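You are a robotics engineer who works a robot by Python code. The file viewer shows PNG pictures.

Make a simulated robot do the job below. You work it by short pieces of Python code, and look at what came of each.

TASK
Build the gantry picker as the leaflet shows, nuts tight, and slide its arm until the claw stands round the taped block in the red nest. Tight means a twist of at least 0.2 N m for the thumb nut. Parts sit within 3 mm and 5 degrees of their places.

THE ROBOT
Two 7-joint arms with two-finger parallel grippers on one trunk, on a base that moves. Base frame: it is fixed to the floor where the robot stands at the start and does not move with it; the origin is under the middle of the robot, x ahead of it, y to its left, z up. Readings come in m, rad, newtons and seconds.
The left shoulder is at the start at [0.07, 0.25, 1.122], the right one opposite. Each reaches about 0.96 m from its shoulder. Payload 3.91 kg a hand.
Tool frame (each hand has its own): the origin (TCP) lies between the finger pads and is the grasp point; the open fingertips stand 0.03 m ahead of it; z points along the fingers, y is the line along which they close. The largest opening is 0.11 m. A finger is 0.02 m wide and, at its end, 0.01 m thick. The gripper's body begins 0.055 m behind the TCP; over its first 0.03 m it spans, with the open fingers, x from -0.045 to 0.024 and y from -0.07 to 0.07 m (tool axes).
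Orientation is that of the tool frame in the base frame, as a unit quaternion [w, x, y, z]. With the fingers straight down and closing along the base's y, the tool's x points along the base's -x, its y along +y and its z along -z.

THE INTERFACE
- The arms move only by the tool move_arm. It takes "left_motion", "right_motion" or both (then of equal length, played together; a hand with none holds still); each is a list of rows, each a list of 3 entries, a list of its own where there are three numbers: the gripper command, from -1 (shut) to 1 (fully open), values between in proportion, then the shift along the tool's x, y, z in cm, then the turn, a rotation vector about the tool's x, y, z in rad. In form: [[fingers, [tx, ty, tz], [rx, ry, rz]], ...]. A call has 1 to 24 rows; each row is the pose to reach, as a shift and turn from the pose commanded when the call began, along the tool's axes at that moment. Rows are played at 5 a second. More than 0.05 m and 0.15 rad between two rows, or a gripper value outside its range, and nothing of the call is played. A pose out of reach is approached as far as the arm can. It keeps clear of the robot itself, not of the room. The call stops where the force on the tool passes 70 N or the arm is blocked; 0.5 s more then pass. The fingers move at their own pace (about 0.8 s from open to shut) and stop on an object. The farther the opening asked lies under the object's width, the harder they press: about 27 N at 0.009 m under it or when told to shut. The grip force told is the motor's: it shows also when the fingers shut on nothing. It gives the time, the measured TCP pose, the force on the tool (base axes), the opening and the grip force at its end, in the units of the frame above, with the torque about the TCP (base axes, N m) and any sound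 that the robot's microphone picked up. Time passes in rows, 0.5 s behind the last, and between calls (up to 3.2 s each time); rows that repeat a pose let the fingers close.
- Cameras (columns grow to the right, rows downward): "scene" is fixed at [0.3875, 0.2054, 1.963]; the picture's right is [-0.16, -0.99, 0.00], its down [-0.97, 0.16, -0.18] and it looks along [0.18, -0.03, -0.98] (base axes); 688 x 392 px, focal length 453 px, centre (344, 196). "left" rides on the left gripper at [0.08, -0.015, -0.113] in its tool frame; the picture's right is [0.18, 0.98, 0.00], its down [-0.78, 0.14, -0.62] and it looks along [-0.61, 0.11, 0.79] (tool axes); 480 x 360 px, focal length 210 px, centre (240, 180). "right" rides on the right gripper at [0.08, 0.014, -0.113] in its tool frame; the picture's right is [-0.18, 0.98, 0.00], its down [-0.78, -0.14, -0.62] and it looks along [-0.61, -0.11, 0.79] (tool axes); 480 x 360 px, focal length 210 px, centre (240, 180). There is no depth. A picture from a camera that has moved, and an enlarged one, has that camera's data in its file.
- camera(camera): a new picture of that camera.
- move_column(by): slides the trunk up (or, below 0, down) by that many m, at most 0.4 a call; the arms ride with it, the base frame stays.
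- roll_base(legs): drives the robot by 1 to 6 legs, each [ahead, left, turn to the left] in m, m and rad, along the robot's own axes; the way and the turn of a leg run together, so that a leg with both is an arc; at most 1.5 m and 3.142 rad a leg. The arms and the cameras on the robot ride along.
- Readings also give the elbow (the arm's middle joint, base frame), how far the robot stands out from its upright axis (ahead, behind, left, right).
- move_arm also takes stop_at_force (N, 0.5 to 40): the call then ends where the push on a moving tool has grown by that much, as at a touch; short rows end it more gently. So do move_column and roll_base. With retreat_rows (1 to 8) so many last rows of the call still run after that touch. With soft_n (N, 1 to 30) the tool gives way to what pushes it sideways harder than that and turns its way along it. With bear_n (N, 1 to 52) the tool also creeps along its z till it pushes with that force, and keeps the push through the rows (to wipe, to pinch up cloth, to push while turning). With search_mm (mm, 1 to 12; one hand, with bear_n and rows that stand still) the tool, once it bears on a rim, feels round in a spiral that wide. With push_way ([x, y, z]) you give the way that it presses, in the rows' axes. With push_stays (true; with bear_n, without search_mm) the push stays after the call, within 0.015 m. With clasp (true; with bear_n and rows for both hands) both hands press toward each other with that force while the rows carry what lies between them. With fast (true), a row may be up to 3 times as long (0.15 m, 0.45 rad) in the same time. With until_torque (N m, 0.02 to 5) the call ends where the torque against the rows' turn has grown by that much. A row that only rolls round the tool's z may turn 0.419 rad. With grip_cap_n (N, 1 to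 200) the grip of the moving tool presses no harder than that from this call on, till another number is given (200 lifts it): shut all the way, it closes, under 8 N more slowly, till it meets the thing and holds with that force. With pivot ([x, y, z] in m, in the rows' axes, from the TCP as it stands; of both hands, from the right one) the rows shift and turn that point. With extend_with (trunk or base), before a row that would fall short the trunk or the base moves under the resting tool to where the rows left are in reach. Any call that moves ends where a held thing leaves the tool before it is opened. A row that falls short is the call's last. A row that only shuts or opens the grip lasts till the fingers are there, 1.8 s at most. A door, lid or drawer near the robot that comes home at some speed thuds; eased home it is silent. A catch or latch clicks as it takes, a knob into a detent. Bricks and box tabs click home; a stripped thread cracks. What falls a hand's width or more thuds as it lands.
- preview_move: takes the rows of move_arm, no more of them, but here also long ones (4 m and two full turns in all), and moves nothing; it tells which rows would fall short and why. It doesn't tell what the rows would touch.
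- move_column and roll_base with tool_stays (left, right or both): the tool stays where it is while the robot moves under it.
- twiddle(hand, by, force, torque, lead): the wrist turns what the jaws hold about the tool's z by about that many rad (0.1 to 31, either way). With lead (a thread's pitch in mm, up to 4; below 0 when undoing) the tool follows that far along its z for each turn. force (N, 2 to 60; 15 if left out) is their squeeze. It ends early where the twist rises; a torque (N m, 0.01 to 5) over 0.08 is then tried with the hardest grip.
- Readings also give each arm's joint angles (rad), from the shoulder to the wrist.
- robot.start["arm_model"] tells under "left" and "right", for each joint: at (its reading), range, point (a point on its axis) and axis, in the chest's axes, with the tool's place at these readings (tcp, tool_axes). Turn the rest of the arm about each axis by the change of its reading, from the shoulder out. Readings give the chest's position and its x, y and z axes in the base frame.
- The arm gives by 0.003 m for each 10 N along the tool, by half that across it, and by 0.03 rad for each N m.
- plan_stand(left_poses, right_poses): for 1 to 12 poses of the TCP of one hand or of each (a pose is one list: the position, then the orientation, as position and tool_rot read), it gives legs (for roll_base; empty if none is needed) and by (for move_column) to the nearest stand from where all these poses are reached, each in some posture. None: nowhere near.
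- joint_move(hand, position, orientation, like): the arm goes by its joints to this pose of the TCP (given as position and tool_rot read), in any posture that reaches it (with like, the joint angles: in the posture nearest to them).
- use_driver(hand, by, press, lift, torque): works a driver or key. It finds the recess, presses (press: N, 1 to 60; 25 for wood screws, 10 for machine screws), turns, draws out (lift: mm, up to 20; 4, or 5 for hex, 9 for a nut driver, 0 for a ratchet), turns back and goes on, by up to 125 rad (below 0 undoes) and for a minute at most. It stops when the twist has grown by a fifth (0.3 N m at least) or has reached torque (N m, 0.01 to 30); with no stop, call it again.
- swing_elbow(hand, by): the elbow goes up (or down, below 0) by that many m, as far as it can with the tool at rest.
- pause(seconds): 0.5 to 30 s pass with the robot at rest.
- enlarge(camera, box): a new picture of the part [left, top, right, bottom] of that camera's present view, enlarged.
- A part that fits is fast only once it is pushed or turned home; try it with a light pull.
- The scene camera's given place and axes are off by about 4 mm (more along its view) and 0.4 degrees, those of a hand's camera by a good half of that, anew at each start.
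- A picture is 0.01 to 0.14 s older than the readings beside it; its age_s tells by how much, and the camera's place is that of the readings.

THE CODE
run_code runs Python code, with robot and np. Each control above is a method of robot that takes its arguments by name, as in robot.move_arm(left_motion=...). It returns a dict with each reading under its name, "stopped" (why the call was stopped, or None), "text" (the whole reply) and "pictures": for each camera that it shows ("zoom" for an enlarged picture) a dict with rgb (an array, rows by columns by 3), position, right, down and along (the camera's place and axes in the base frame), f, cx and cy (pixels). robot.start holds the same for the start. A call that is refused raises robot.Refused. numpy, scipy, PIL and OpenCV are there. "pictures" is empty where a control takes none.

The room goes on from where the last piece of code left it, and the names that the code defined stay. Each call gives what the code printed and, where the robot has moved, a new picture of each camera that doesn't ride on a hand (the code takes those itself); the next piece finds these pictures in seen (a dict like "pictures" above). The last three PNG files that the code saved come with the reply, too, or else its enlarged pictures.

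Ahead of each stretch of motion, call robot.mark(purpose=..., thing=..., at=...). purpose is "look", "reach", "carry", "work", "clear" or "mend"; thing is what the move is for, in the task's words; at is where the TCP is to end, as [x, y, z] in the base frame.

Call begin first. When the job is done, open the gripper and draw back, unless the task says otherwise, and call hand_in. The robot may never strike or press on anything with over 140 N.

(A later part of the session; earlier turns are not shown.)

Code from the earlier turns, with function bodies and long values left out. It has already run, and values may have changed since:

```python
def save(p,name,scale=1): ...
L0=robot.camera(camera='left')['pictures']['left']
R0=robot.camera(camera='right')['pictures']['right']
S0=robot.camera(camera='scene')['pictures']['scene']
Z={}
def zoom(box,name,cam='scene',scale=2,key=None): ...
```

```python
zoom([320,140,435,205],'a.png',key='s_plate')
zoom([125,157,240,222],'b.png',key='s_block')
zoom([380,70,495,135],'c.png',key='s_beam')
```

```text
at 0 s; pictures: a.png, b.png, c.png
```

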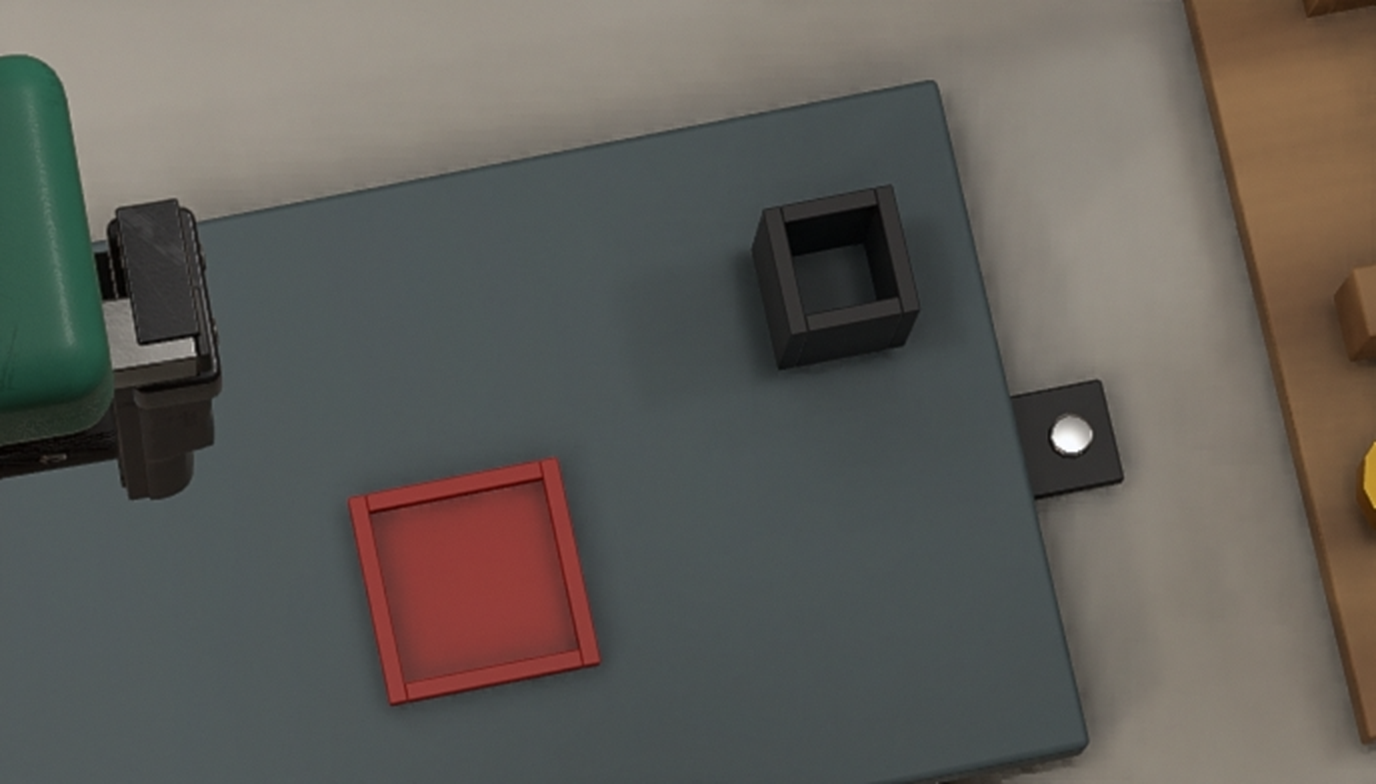

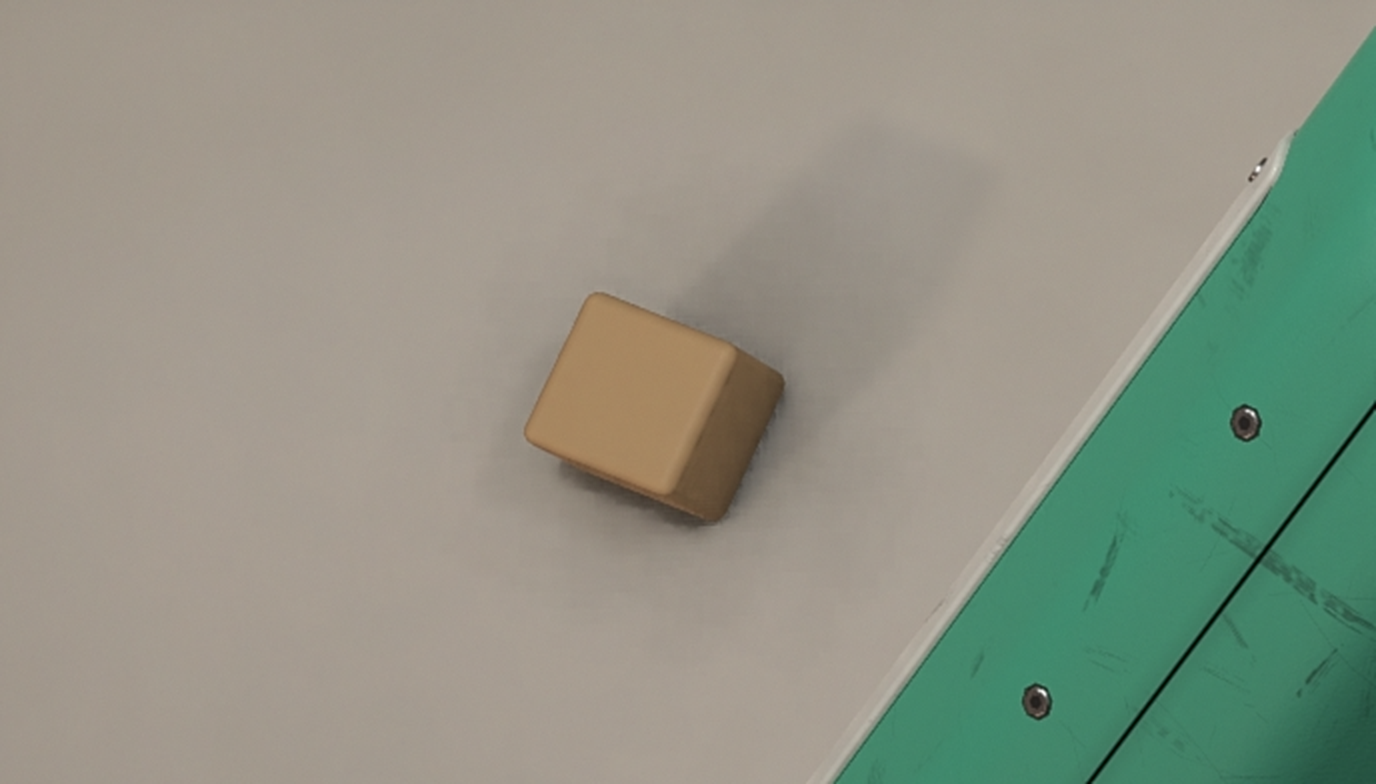

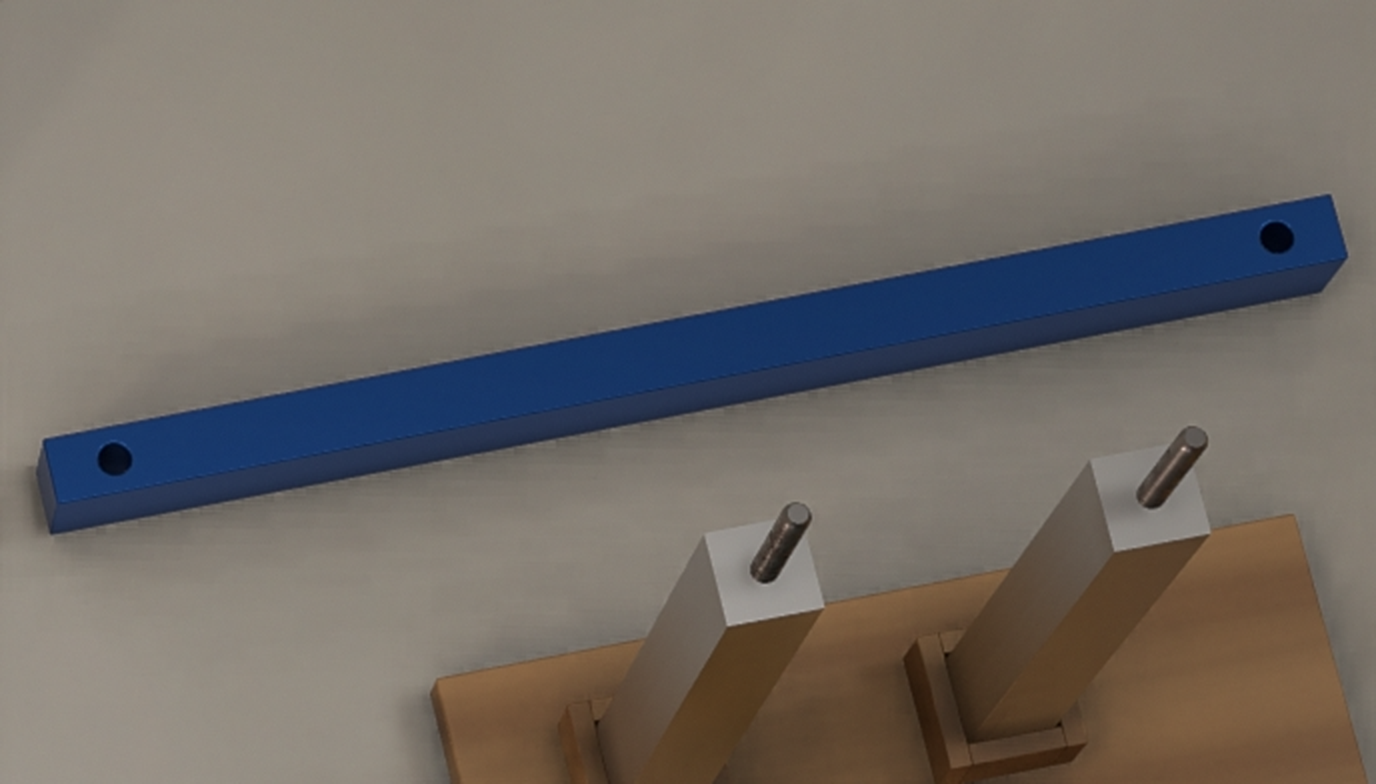

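```python
zoom([322,110,402,170],'a.png',cam='left',key='l_block',scale=2.5)
zoom([340,90,460,180],'b.png',cam='right',key='r_plate',scale=2.5)
zoom([270,190,385,255],'c.png',key='s_green')
```

```text
at 0 s; pictures: a.png, b.png, c.png
```

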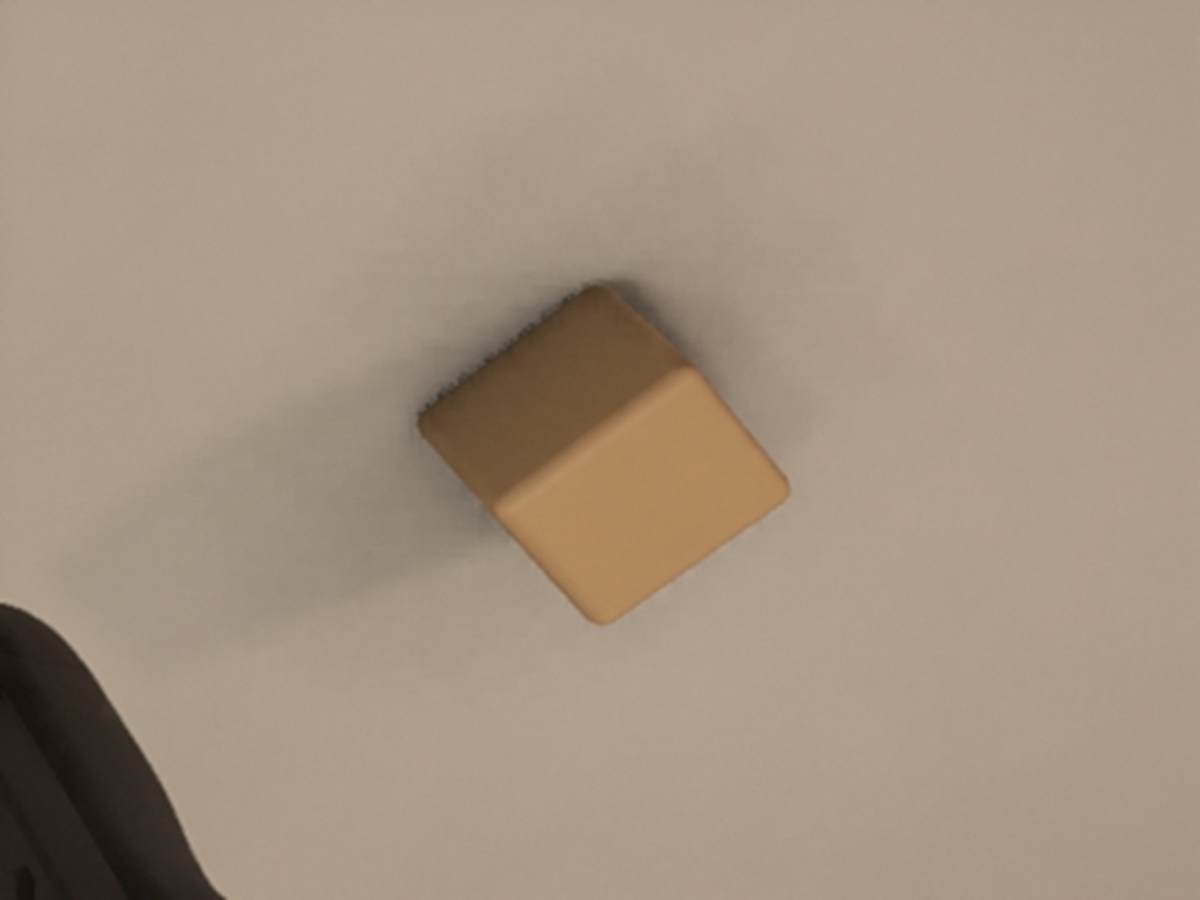

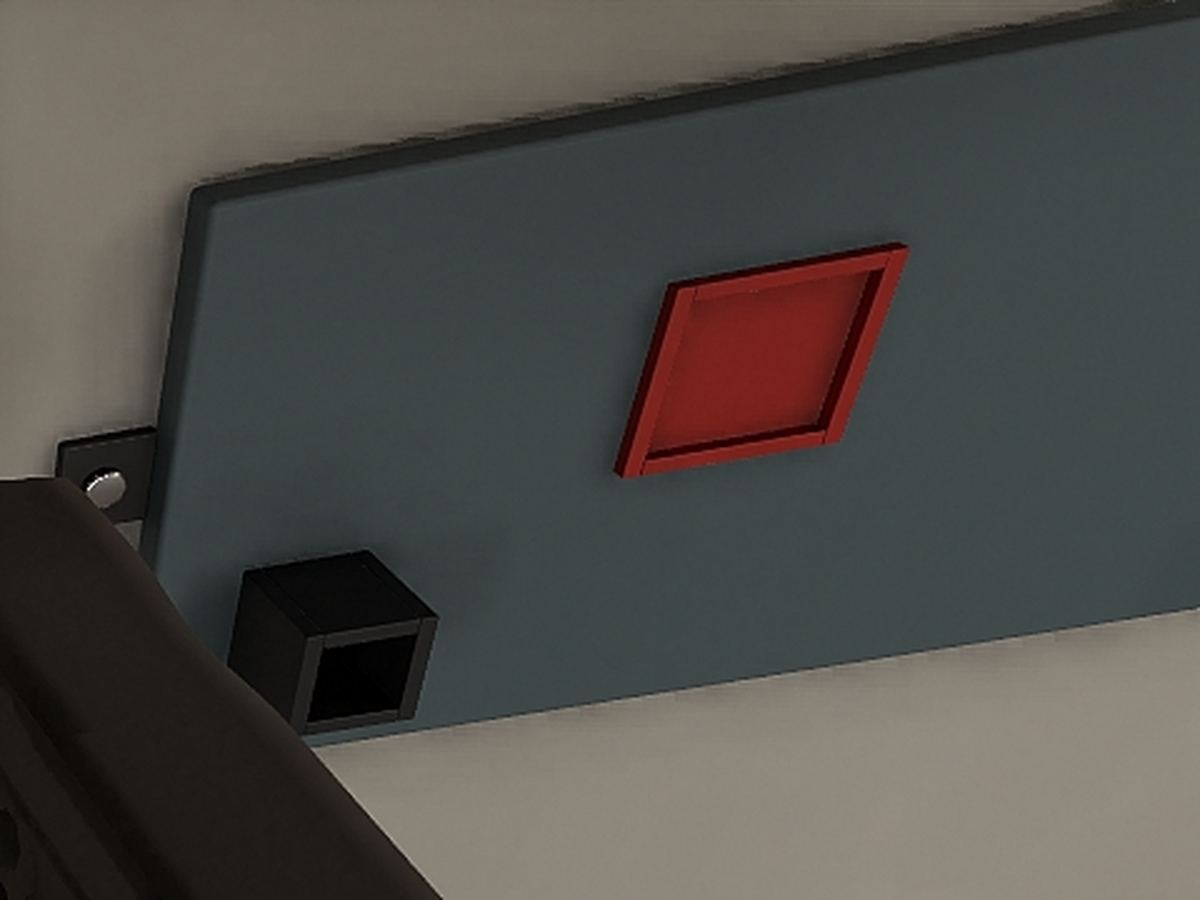

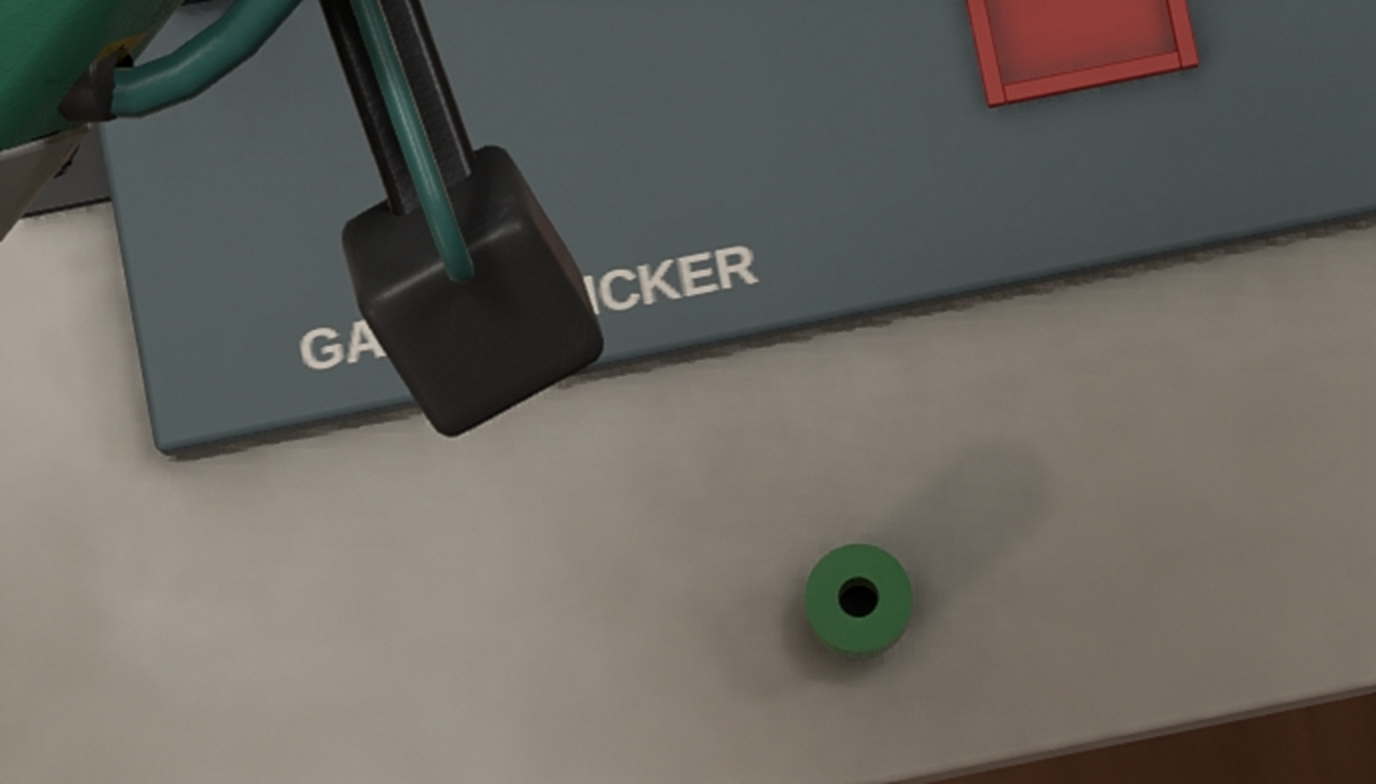

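```python
zoom([100,50,200,125],'a.png',cam='left',key='l_sockR',scale=2.5)
zoom([215,75,295,135],'b.png',cam='left',key='l_sockL',scale=2.5)
zoom([400,30,480,90],'c.png',cam='right',key='r_green',scale=2.5)
```

```text
at 0 s; pictures: a.png, b.png, c.png
```

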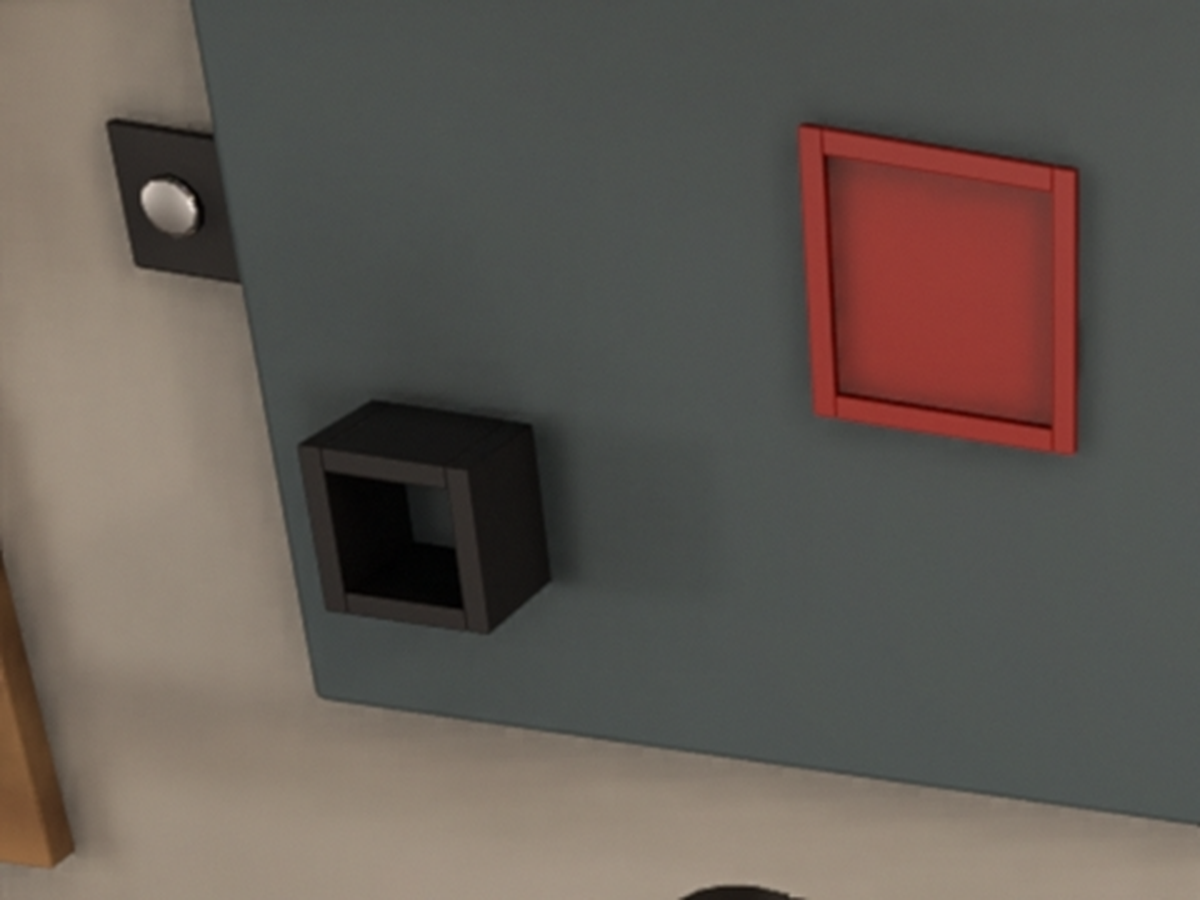

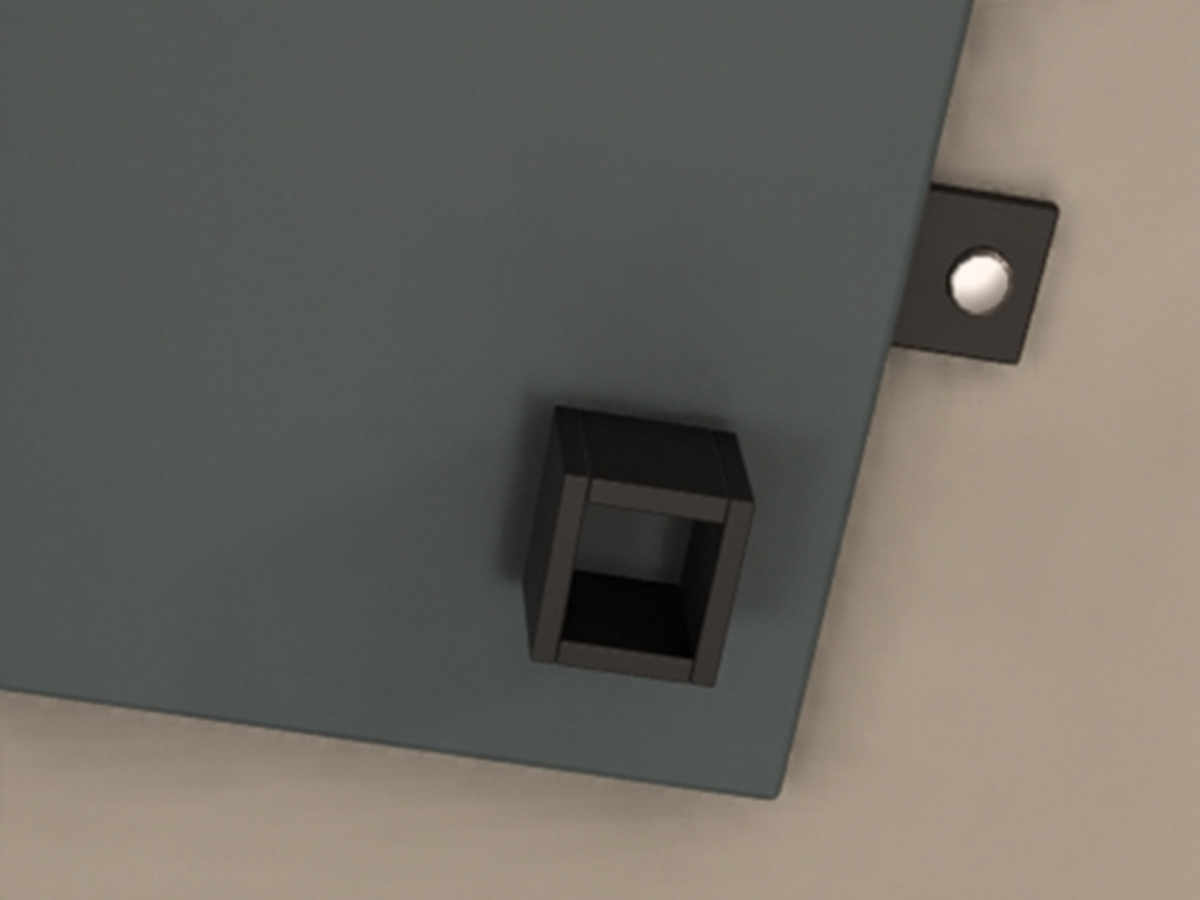

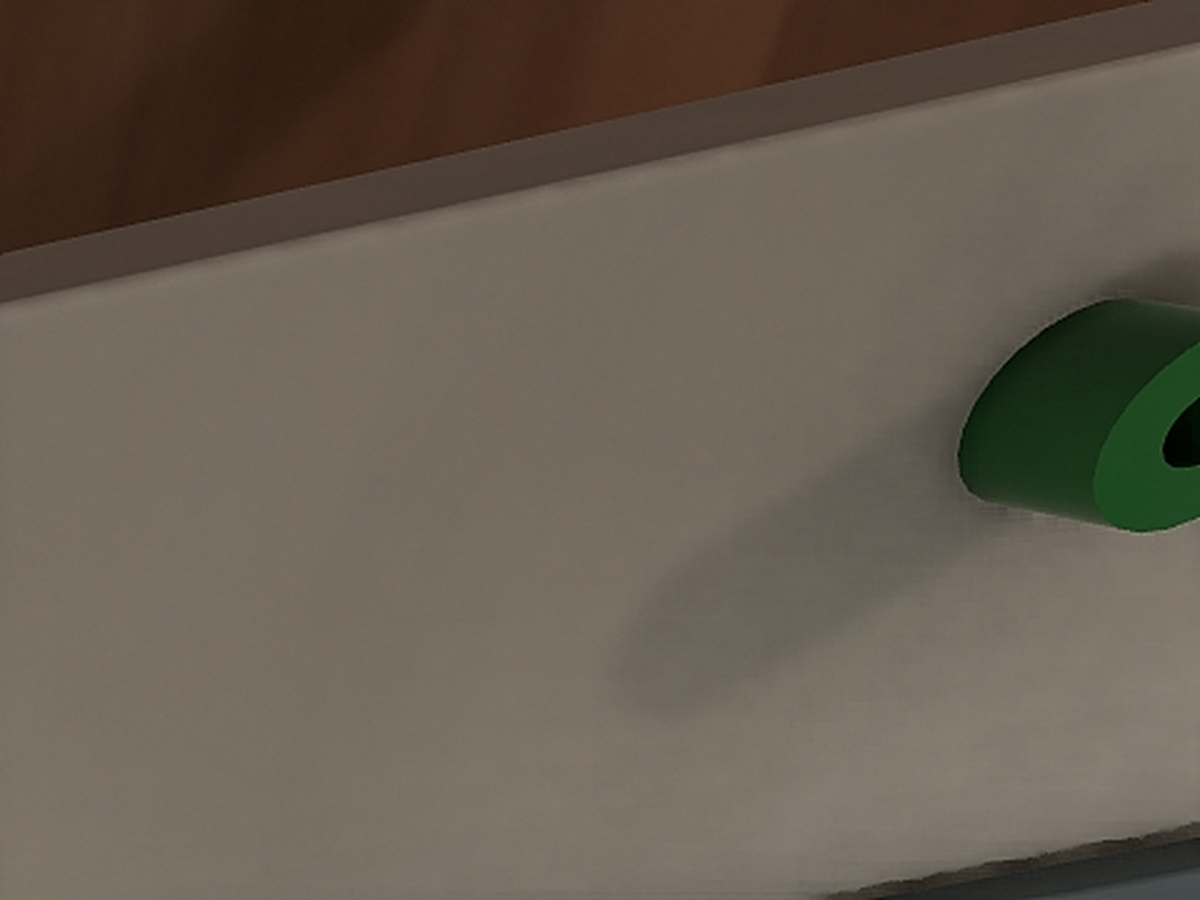

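```python
from scipy.optimize import least_squares
from scipy.spatial.transform import Rotation as Rot
np.set_printoptions(precision=4,suppress=True,linewidth=160)
CAM={'s':0,'l':1,'r':2}
corr=np.zeros((3,6))
def campose(k,c=None):
    z=Z[k]; c=corr if c is None else c
    d=c[CAM[k[0]]]
    R=np.array([z['right'],z['down'],z['along']]).T
    u,_,vt=np.linalg.svd(R); R=u@vt
    return np.array(z['position'])+R@d[:3], R@Rot.from_rotvec(d[3:]).as_matrix()
def proj(k,P,c=None):
    z=Z[k]; p,R=campose(k,c); q=(np.asarray(P)-p)@R
    return np.stack([z['f']*q[...,0]/q[...,2]+z['cx'],z['f']*q[...,1]/q[...,2]+z['cy']],-1)*z['scale']
def ray(k,uv,c=None):
    z=Z[k]; p,R=campose(k,c); u,v=np.array(uv)/z['scale']
    d=R@np.array([(u-z['cx'])/z['f'],(v-z['cy'])/z['f'],1]); return p,d/np.linalg.norm(d)
def onz(k,uv,h):
    p,d=ray(k,uv); return p+d*(h-p[2])/d[2]
def tri(obs):
    A=np.zeros((3,3));b=np.zeros(3)
    for k,uv in obs.items():
        p,d=ray(k,uv); M=np.eye(3)-np.outer(d,d); A+=M;b+=M@p
    return np.linalg.solve(A,b)
OBS={
'nestFL':dict(s_plate=(349,497),l_sockR=(1076,454),r_plate=(839,442)),
'nestFR':dict(s_plate=(556,457),l_sockR=(815,415),r_plate=(624,477)),
'nestNR':dict(s_plate=(601,661),l_sockR=(800,126),r_plate=(677,289)),
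'nestNL':dict(s_plate=(391,702),l_sockR=(1077,170),r_plate=(909,248)),
'sRFL':dict(s_plate=(764,209),l_sockR=(488,632),r_plate=(413,718)),
'sRFR':dict(s_plate=(892,184),l_sockR=(326,610)),
'sRNR':dict(s_plate=(919,309),l_sockR=(300,445),r_plate=(307,637)),
'sRNL':dict(s_plate=(791,334),l_sockR=(468,470),r_plate=(438,616)),
'sRNLb':dict(s_plate=(779,369),l_sockR=(531,424),r_plate=(369,550)),
'sRNRb':dict(s_plate=(905,345),l_sockR=(373,400),r_plate=(244,571)),
'screwR':dict(s_plate=(1071,434),l_sockR=(170,207),r_plate=(106,487)),
'nutA':dict(s_tray_bot=(348,476),l_tray=(691,370)),
'nutB':dict(s_tray_bot=(429,89),l_tray=(633,779),r_tray=(717,587)),
'cpin':dict(s_tray_bot=(593,350),l_tray=(336,413),r_tray=(680,410)),
'peg1':dict(s_tray_bot=(384,601),l_tray=(648,197)),
'peg2':dict(s_tray_bot=(651,547),l_tray=(306,138),r_tray=(592,202)),
'cA':dict(s_tray_bot=(655,262),l_tray=(286,499),r_tray=(591,465)),
'cB':dict(s_tray_bot=(743,212),l_tray=(181,519),r_tray=(498,503)),
'cC':dict(s_tray_bot=(797,299),l_tray=(90,383),r_tray=(470,448)),
'cD':dict(s_tray_bot=(707,349),l_tray=(195,362),r_tray=(563,408)),
'cE':dict(s_tray_bot=(487,347),l_tray=(520,470),r_tray=(738,396)),
'cF':dict(s_tray_bot=(551,455),l_tray=(422,305),r_tray=(701,299)),
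'cG':dict(s_tray_bot=(713,183),l_tray=(268,567),r_tray=(503,523)),
'cH':dict(s_tray_bot=(816,353),l_tray=(95,312),r_tray=(437,387)),
'cJ':dict(l_tray=(232,284),r_tray=(552,336)),
'p1FL':dict(s_tray_top=(346,176),l_posts=(503,663)),
'p1NL':dict(s_tray_top=(368,267),l_posts=(462,565)),
'p1NR':dict(s_tray_top=(465,248),l_posts=(347,549)),
'p1tip':dict(s_tray_top=(438,155),l_posts=(297,682)),
'p2FL':dict(s_tray_top=(731,101),l_posts=(44,603)),
'bhR':dict(s_beam=(1276,237),l_posts=(216,653)),
'bFR':dict(s_beam=(1331,194),l_posts=(169,672)),
'bNR':dict(s_beam=(1348,256),l_posts=(140,618)),
'bNRb':dict(s_beam=(1322,292),l_posts=(203,586)),
'green':dict(s_green=(858,597),l_plate=(701,41)),
'blka':dict(s_block=(594,288),l_block=(601,630)),
'blkb':dict(s_block=(738,346),l_block=(495,508)),
'blkc':dict(s_block=(672,498),l_block=(690,362)),
'blkd':dict(s_block=(521,436),l_block=(794,490)),
'trNL':dict(s_tray_bot=(290,740),l_tray=(775,58),r_tray=(972,12)),
'trNR':dict(s_tray_bot=(1176,561),r_tray=(79,183)),
'trFL':dict(s_tray_top=(79,322),l_posts=(1043,521),r_tray=(924,740)),
'trFR':dict(s_tray_top=(935,155),r_tray=(217,846)),
}
PT={}
EXTRA=[]  # functions (P dict, corr)->residual list
def BA(verbose=True,sig=2.0):
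    global corr
    names=[n for n in OBS if len(OBS[n])>=2]
    x0=np.concatenate([corr.ravel()]+[tri(OBS[n]) for n in names])
    pri=np.array([[.003,.003,.006,.005,.005,.005],[.0017,.0017,.003,.003,.003,.003],[.0017,.0017,.003,.003,.003,.003]])
    byk={}
    for i,n in enumerate(names):
        for k,uv in OBS[n].items(): byk.setdefault(k,[]).append((i,uv))
    def res(x):
        c=x[:18].reshape(3,6); P=x[18:].reshape(-1,3); out=[(c/pri).ravel()]
        for k,l in byk.items():
            out.append(((proj(k,P[[i for i,_ in l]],c)-np.array([uv for _,uv in l]))/sig).ravel())
        Pd=dict(zip(names,P))
        for f in EXTRA: out.append(np.atleast_1d(f(Pd,c)).ravel())
        return np.concatenate(out)
    s=least_squares(res,x0,x_scale=1e-3,loss='soft_l1',f_scale=2)
    corr=s.x[:18].reshape(3,6)
    for n,P in zip(names,s.x[18:].reshape(-1,3)):
        PT[n]=P
        if verbose: print(n,P,{k:np.round(proj(k,P)-uv,1).tolist() for k,uv in OBS[n].items()})
    print(corr, 'cost',s.cost)
    return s
def samez(ns,s=0.0003):
    return lambda P,c:[(P[n][2]-np.mean([P[m][2] for m in ns]))/s for n in ns]
EXTRA+= [samez(['trNL','trNR','trFL','trFR']),samez(['nestFL','nestFR','nestNL','nestNR']),samez(['nutA','nutB'])]
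s=BA()
```

```text
nestFL [0.6457 0.1543 0.7853] {'s_plate': [-0.8, 0.4], 'l_sockR': [-1.2, 0.8], 'r_plate': [0.2, -0.8]}
nestFR [0.6469 0.107  0.7854] {'s_plate': [0.0, -0.0], 'l_sockR': [1.1, -0.9], 'r_plate': [-1.0, 0.9]}
nestNR [0.5997 0.1056 0.7852] {'s_plate': [-0.6, -0.0], 'l_sockR': [-0.6, -0.2], 'r_plate': [0.3, 0.3]}
nestNL [0.5982 0.153  0.7853] {'s_plate': [-0.6, 0.9], 'l_sockR': [-1.0, 1.1], 'r_plate': [0.1, -0.7]}
sRFL [0.6876 0.0545 0.814 ] {'s_plate': [0.5, 0.9], 'l_sockR': [-0.0, 1.2], 'r_plate': [0.0, -0.5]}
sRFR [0.6887 0.0257 0.8136] {'s_plate': [0.2, 0.3], 'l_sockR': [0.1, 0.2]}
sRNR [0.6601 0.0252 0.8132] {'s_plate': [-0.1, -0.1], 'l_sockR': [-0.2, 0.2], 'r_plate': [0.1, -0.4]}
sRNL [0.6591 0.0539 0.8136] {'s_plate': [-0.0, 0.2], 'l_sockR': [-0.2, 0.5], 'r_plate': [0.0, -0.5]}
sRNLb [0.659  0.0539 0.7822] {'s_plate': [0.2, 0.4], 'l_sockR': [0.2, 0.1], 'r_plate': [-0.1, 0.4]}
sRNRb [0.66   0.0251 0.7816] {'s_plate': [-0.8, -0.4], 'l_sockR': [-0.5, -0.2], 'r_plate': [-0.2, -0.2]}
screwR [ 0.6346 -0.0088  0.7755] {'s_plate': [-0.1, 0.7], 'l_sockR': [0.4, -0.7], 'r_plate': [-0.4, 1.9]}
nutA [ 0.6082 -0.0808  0.794 ] {'s_tray_bot': [-0.0, 0.4], 'l_tray': [-0.1, 0.3]}
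nutB [ 0.6923 -0.1172  0.794 ] {'s_tray_bot': [0.9, -0.0], 'l_tray': [0.3, 0.4], 'r_tray': [0.4, -0.5]}
cpin [ 0.6222 -0.1329  0.8184] {'s_tray_bot': [-0.4, 0.1], 'l_tray': [-0.1, -0.2], 'r_tray': [-0.3, 0.3]}
peg1 [ 0.5807 -0.0845  0.787 ] {'s_tray_bot': [-0.2, -1.1], 'l_tray': [0.2, -0.8]}
peg2 [ 0.5826 -0.1458  0.7863] {'s_tray_bot': [0.9, -0.3], 'l_tray': [0.5, -0.3], 'r_tray': [0.4, 0.2]}
cA [ 0.6404 -0.1525  0.8129] {'s_tray_bot': [0.7, 0.1], 'l_tray': [1.8, -3.7], 'r_tray': [-0.2, 11.5]}
cB [ 0.6481 -0.1746  0.8124] {'s_tray_bot': [3.1, 0.7], 'l_tray': [2.6, -2.8], 'r_tray': [0.7, 12.7]}
cC [ 0.6265 -0.1806  0.814 ] {'s_tray_bot': [-0.1, 1.1], 'l_tray': [-0.5, 1.5], 'r_tray': [-0.1, -0.8]}
cD [ 0.619  -0.1587  0.8147] {'s_tray_bot': [0.3, -0.1], 'l_tray': [-0.2, 0.6], 'r_tray': [0.3, -0.9]}
cE [ 0.6309 -0.1152  0.801 ] {'s_tray_bot': [-1.1, -2.0], 'l_tray': [-0.9, 0.0], 'r_tray': [0.1, -2.3]}
cF [ 0.6045 -0.1241  0.8001] {'s_tray_bot': [-0.9, -0.9], 'l_tray': [-0.1, -0.8], 'r_tray': [-0.4, 0.1]}
cG [ 0.6587 -0.1723  0.8006] {'s_tray_bot': [-1.8, 0.3], 'l_tray': [-0.4, -0.4], 'r_tray': [-1.2, 0.9]}
cH [ 0.6169 -0.1861  0.8005] {'s_tray_bot': [-2.3, 0.3], 'l_tray': [-0.8, 0.2], 'r_tray': [-1.2, 0.1]}
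cJ [ 0.6075 -0.1583  0.8004] {'l_tray': [-0.6, 1.2], 'r_tray': [0.2, -1.7]}
p1FL [ 0.7464 -0.0855  0.9104] {'s_tray_top': [-0.3, -0.4], 'l_posts': [-0.1, -0.4]}
p1NL [ 0.7264 -0.0861  0.91  ] {'s_tray_top': [0.1, 0.2], 'l_posts': [0.1, 0.2]}
p1NR [ 0.7273 -0.1066  0.9093] {'s_tray_top': [0.3, 0.4], 'l_posts': [0.1, 0.4]}
p1tip [ 0.7369 -0.096   0.941 ] {'s_tray_top': [0.3, 0.4], 'l_posts': [0.1, 0.4]}
p2FL [ 0.7487 -0.1669  0.9101] {'s_tray_top': [0.5, 0.7], 'l_posts': [0.2, 0.7]}
bhR [ 0.8364 -0.2642  0.7884] {'s_beam': [0.4, 0.6], 'l_posts': [0.2, 0.7]}
bFR [ 0.845  -0.2795  0.7875] {'s_beam': [0.3, 0.5], 'l_posts': [0.2, 0.6]}
bNR [ 0.8297 -0.2798  0.7873] {'s_beam': [-0.2, -0.3], 'l_posts': [-0.1, -0.3]}
bNRb [ 0.8294 -0.2797  0.7681] {'s_beam': [-0.6, -1.0], 'l_posts': [-0.3, -1.1]}
green [0.4954 0.1996 0.7906] {'s_green': [0.4, -0.4], 'l_plate': [0.7, -0.3]}
blka [0.7197 0.6061 0.8064] {'s_block': [-0.0, 0.1], 'l_block': [-0.1, 0.1]}
blkb [0.7016 0.5767 0.8052] {'s_block': [-0.1, 0.7], 'l_block': [-0.3, 0.4]}
blkc [0.6705 0.594  0.8061] {'s_block': [0.1, -1.6], 'l_block': [0.5, -0.9]}
blkd [0.6901 0.6261 0.8036] {'s_block': [-0.0, 0.3], 'l_block': [-0.1, 0.2]}
trNL [ 0.5551 -0.0599  0.7781] {'s_tray_bot': [0.9, -1.9], 'l_tray': [-0.2, 0.1], 'r_tray': [1.1, -1.7]}
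trNR [ 0.561  -0.2628  0.7781] {'s_tray_bot': [0.6, 0.1], 'r_tray': [0.7, 0.1]}
trFL [ 0.7674 -0.0547  0.7782] {'s_tray_top': [-0.0, -0.5], 'l_posts': [0.2, 0.6], 'r_tray': [-0.5, -1.9]}
trFR [ 0.7736 -0.2571  0.7781] {'s_tray_top': [0.5, -0.5], 'r_tray': [0.7, -0.8]}
[[-0.0009  0.0012 -0.0012  0.0031 -0.0038  0.0055]
 [-0.0005  0.0002  0.0004  0.0017  0.0002  0.0022]
 [ 0.0001  0.      0.0001  0.0017 -0.     -0.0052]] cost 36.750194045173764
at 0 s; pictures: none, as the robot has not moved
```

```python
OBS['cA'].pop('r_tray');OBS['cB'].pop('r_tray')
for n,uv in dict(NR=(566,474),NL=(754,502),FL=(715,686),FR=(531,659)).items(): print('sockL',n,onz('l_sockL',uv,0.8135))
for n,uv in dict(NR=(588,502),NL=(724,523),FL=(693,659),FR=(561,641)).items(): print('sockL in',n,onz('l_sockL',uv,0.8135))
print('bhL',onz('s_beam',(115,458),0.7884),onz('s_beam',(1276,237),0.7884), onz('s_beam',(98,458),0.7884),onz('s_beam',(132,458),0.7884))
print('beam ends',onz('s_beam',(44,439),0.7884),onz('s_beam',(58,503),0.7884))
# arm
print('arm top NL',tri(dict(s_tray_bot=(1228,200),r_tray=(432,826))),'NR',tri(dict(s_tray_bot=(1338,180),r_tray=(303,842))))
print('rod bottom NL',tri(dict(s_tray_bot=(1058,292),r_tray=(354,545))))
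print('claw top NL',tri(dict(s_tray_bot=(1026,412),r_tray=(331,396))),'NR',tri(dict(s_tray_bot=(1106,397),r_tray=(251,407))))
print('claw tip NL',tri(dict(s_tray_bot=(953,450),r_tray=(312,301))))
print('stand base FL',onz('s_tray_bot',(833,141),0.778),'NL',onz('s_tray_bot',(856,228),0.778))
print('bar',[onz('s_tray_bot',uv,0.798) for uv in [(277,270),(586,209),(604,275),(294,337)]], tri(dict(s_tray_bot=(294,337),l_tray=(755,562))))
print('table edge',onz('s_green',(900,778),0.77),onz('s_green',(1370,690),0.77))
zoom([95,50,325,300],'a.png')
zoom([330,0,600,240],'b.png')
zoom([300,270,530,392],'c.png',key='s_base')
```

```text
sockL NR [0.6525 0.2991 0.8135]
sockL NL [0.6516 0.3276 0.8135]
sockL FL [0.6804 0.3288 0.8135]
sockL FR [0.6812 0.2998 0.8135]
sockL in NR [0.6559 0.3032 0.8135]
sockL in NL [0.6554 0.324  0.8135]
sockL in FL [0.6768 0.3244 0.8135]
sockL in FR [0.6776 0.3038 0.8135]
bhL [0.8291 0.0099 0.7884] [ 0.8366 -0.2641  0.7884] [0.8298 0.0137 0.7884] [0.8285 0.0061 0.7884]
beam ends [0.8364 0.0251 0.7884] [0.8206 0.0248 0.7884]
arm top NL [ 0.598  -0.2104  0.9757] NR [ 0.5985 -0.2321  0.9749]
rod bottom NL [ 0.6061 -0.2131  0.8771]
claw top NL [ 0.5883 -0.2128  0.8453] NR [ 0.5885 -0.2302  0.8448]
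claw tip NL [ 0.5911 -0.2128  0.7968]
stand base FL [ 0.669 -0.209  0.778] NL [ 0.6482 -0.2096  0.778 ]
bar [array([ 0.6561, -0.074 ,  0.798 ]), array([ 0.6582, -0.1445,  0.798 ]), array([ 0.6427, -0.1452,  0.798 ]), array([ 0.6405, -0.0745,  0.798 ])] [ 0.64   -0.0739  0.8007]
table edge [0.4566 0.1971 0.77  ] [0.4582 0.0922 0.77  ]
at 0 s; pictures: a.png, b.png, c.png
```

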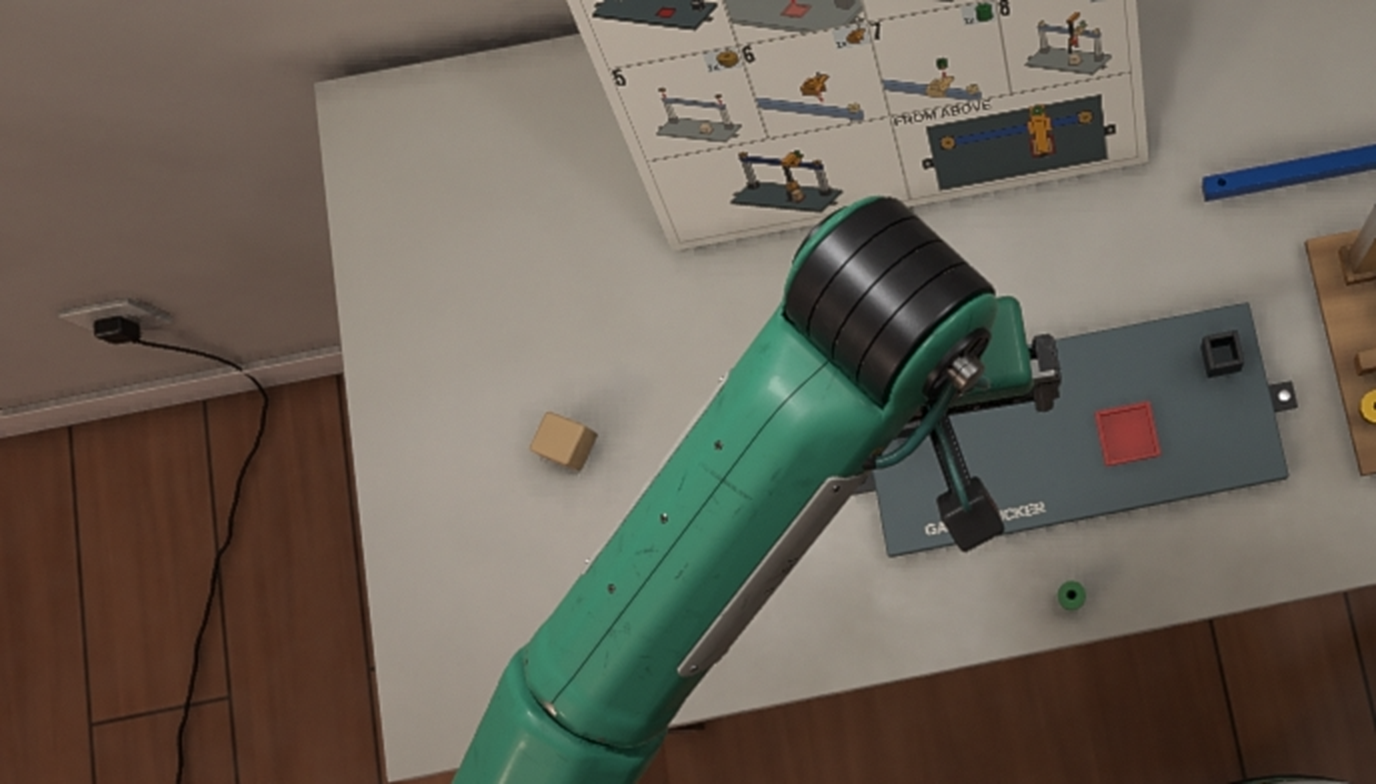

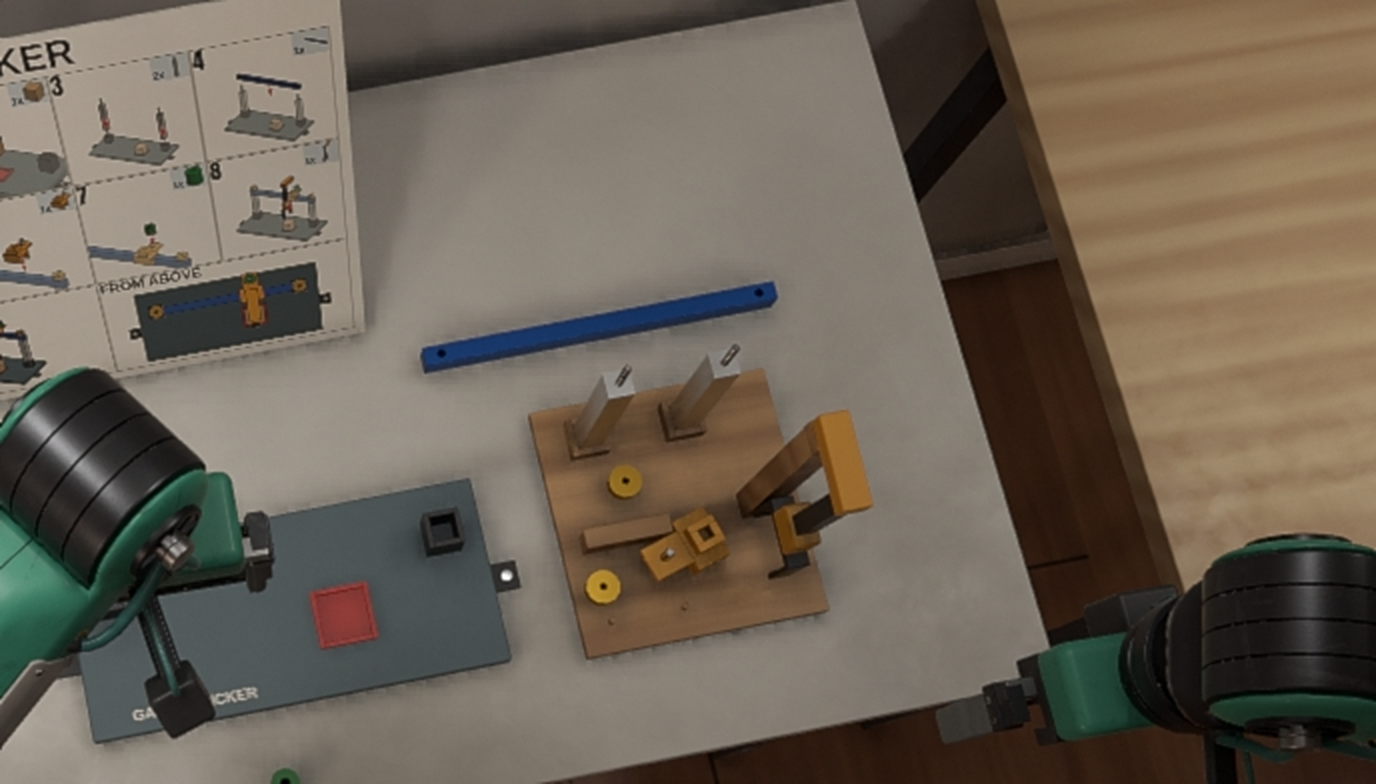

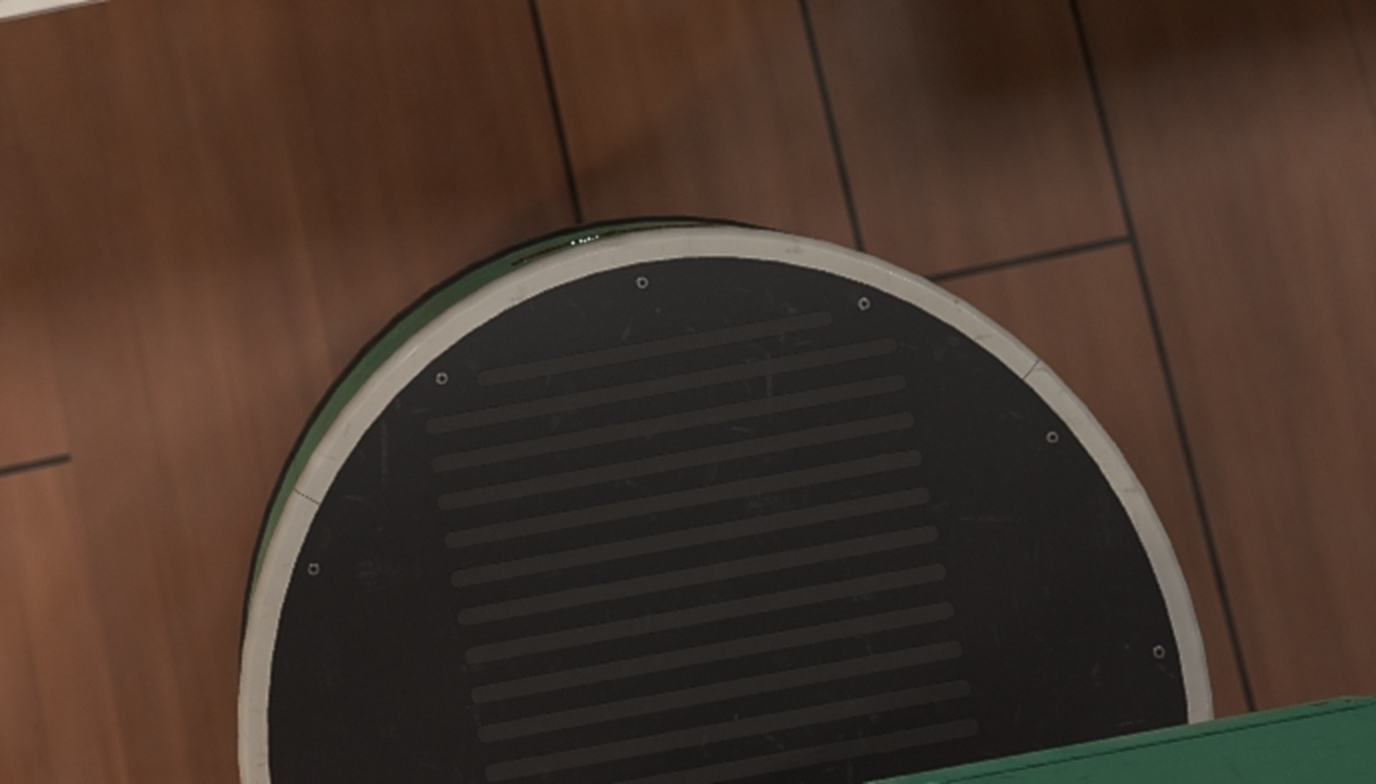

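```python
from scipy.spatial.transform import Slerp
D=np.deg2rad
R0=np.diag([-1.,1,-1])
def RZ(a): return Rot.from_euler('z',a,degrees=True).as_matrix()
def ori(yaw,tilt=0): return RZ(yaw)@R0@Rot.from_euler('y',tilt,degrees=True).as_matrix()
def q2R(q): return Rot.from_quat([q[1],q[2],q[3],q[0]]).as_matrix()
def R2q(R): q=Rot.from_matrix(R).as_quat(); return [q[3],q[0],q[1],q[2]]
def pz(p,yaw,tilt=0): return [float(v) for v in list(p)+R2q(ori(yaw,tilt))]
LP=[pz((0.695,0.601,0.812),58.5),pz((0.6226,0.13,0.825),1.6),pz((0.495,0.2,0.803),0),pz((0.705,0.19,0.99),0)]
RP=[pz((0.737,-0.096,0.9),1.6),pz((0.666,0.314,0.95),1.6),pz((0.833,-0.127,0.803),-88.4),pz((0.67,0.177,0.99),-88.4),pz((0.63,-0.155,0.83),-71.5,-22),pz((0.68,0.19,1.0),-178.4,-22),pz((0.655,-0.22,1.02),1.6)]
print(ori(-71.5,-22))
print(robot.plan_stand(left_poses=LP,right_poses=RP)['text'])
Z['s0']=dict(S0,scale=2);Z['l0']=dict(L0,scale=2)
print('leaflet',onz('s0',(434,259),0.77),onz('s0',(732,206),0.77))
print(robot.start['text'])
```

```text
[[-0.2942  0.9483  0.1189]
 [ 0.8793  0.3173 -0.3552]
 [-0.3746  0.     -0.9272]]
legs: [[0.15, 0.15, 0.0]]
by: 0.0
leaflet [0.8554 0.4886 0.77  ] [0.8618 0.069  0.77  ]
time_s: 0.0
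left_position: [0.5823, 0.2574, 1.1681]
left_tool_rot: [0.0, -0.001, 1.0, 0.0]
left_force: [0.6, 0.4, -0.5]
left_ft_torque: [-0.01, 0.0, 0.0]
left_gripper_width: 0.11
left_grip_force: 0.2
left_joint angles: [1.808, 0.759, -1.278, 1.614, -1.363, 2.011, -2.213]
left_elbow: [0.3592, 0.5092, 1.1979]
right_position: [0.4357, -0.2466, 1.1298]
right_tool_rot: [-0.002, 0.0, 1.0, 0.0]
right_force: [-0.3, -0.1, 0.2]
right_ft_torque: [0.05, 0.0, 0.0]
right_gripper_width: 0.1098
right_grip_force: 0.1
right_joint angles: [1.674, 0.93, -1.086, 2.119, -1.199, 2.011, -1.854]
right_elbow: [0.3202, -0.5613, 1.1594]
trunk travel left (down, up): [-0.557, 0.383]
robot x, y, heading: [0.0008, 0.001, -0.001]
stands out: [0.64, 0.29, 0.593, 0.64]
chest position: [0.005, -0.0005, 1.1211]
chest axes: [[1.0, 0.0, -0.0038], [0.0, 1.0, 0.0001], [0.0038, -0.0001, 1.0]]
at 0 s; pictures: scene
```

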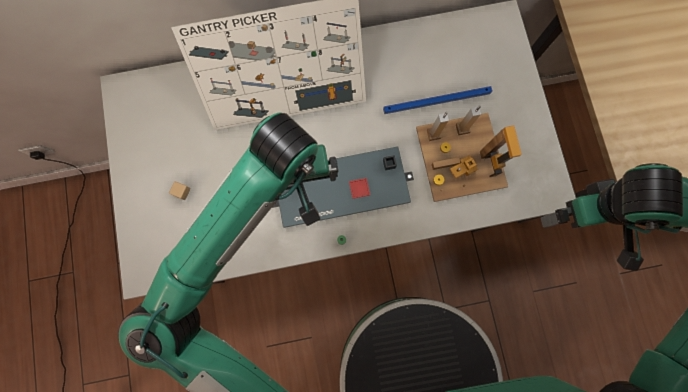

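```python
AM=robot.start['arm_model']
def FK(hand,q,chest):
    m=AM[hand]; R=np.eye(3); t=np.zeros(3); pts=[]
    for i in range(7):
        p=np.array(m['point'][i]); pts.append(R@p+t+chest)
        Ri=Rot.from_rotvec(np.array(m['axis'][i])*(q[i]-m['at'][i])).as_matrix()
        t=t+R@(p-Ri@p); R=R@Ri
    return R@np.array(m['tcp'])+t+chest, R@np.array(m['tool_axes']).T, np.array(pts)
def IK(hand,p,R,chest,q0):
    rg=np.array(AM[hand]['range']); mid=rg.mean(1); half=(rg[:,1]-rg[:,0])/2
    def f(q):
        a,b,_=FK(hand,q,chest)
        return np.r_[(a-p)*100,Rot.from_matrix(b@R.T).as_rotvec()*30,0.3*((q-mid)/half)**4,0.03*(q-q0)]
    s=least_squares(f,np.clip(q0,rg[:,0]+1e-3,rg[:,1]-1e-3),bounds=(rg[:,0],rg[:,1])); return s.x,np.linalg.norm(s.fun[:6])
for ch in [(0.145,0.13,1.22)]:
    for hand,PP in (('left',LP),('right',RP)):
        q=np.array(AM[hand]['at'])
        for P in PP:
            q,e=IK(hand,np.array(P[:3]),q2R(P[3:]),np.array(ch),q)
            print(hand,P[:3],np.round(q,2),round(e,3),FK(hand,q,np.array(ch))[2][3])
```

```text
left [0.695, 0.601, 0.812] [ 1.09  1.14 -1.5   1.56 -1.78  1.21 -1.67] 0.0 [0.3766 0.7348 1.1362]
left [0.6226, 0.13, 0.825] [ 1.3   0.31 -1.8   1.75 -1.89  1.32 -1.6 ] 0.0 [0.5818 0.4851 1.1125]
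left [0.495, 0.2, 0.803] [ 1.17  0.51 -1.87  2.14 -2.14  1.37 -1.4 ] 0.002 [0.5397 0.5581 1.0771]
left [0.705, 0.19, 0.99] [ 1.64  0.44 -1.78  1.73 -1.53  1.39 -1.87] 0.001 [0.5802 0.5327 1.2453]
right [0.737, -0.096, 0.9] [ 1.43  0.75 -1.71  1.69 -1.7   1.35 -2.21] 0.001 [ 0.513  -0.3788  1.1746]
right [0.666, 0.314, 0.95] [ 1.51 -0.13 -1.72  1.32 -1.59  1.42 -1.71] 0.002 [ 0.6039 -0.047   1.1959]
right [0.833, -0.127, 0.803] [ 1.25  0.57 -1.63  1.18 -1.74  1.26 -0.96] 0.0 [ 0.5397 -0.3204  1.1109]
right [0.67, 0.177, 0.99] [ 1.65  0.2  -1.78  1.66 -1.5   1.37 -0.15] 0.001 [ 0.6055 -0.181   1.2509]
right [0.63, -0.155, 0.83] [ 1.35  0.84 -1.91  1.99 -2.16  1.5  -0.59] 0.001 [ 0.484  -0.4048  1.1524]
right [0.68, 0.19, 1.0] [ 1.66  0.1  -1.83  1.35 -1.07  1.5   1.14] 0.001 [ 0.6094 -0.1417  1.2532]
right [0.655, -0.22, 1.02] [ 2.17  0.94 -2.57  1.58 -0.84  1.13  3.  ] 16.215 [ 0.4231 -0.4357  1.3457]
at 0 s; pictures: none, as the robot has not moved
```

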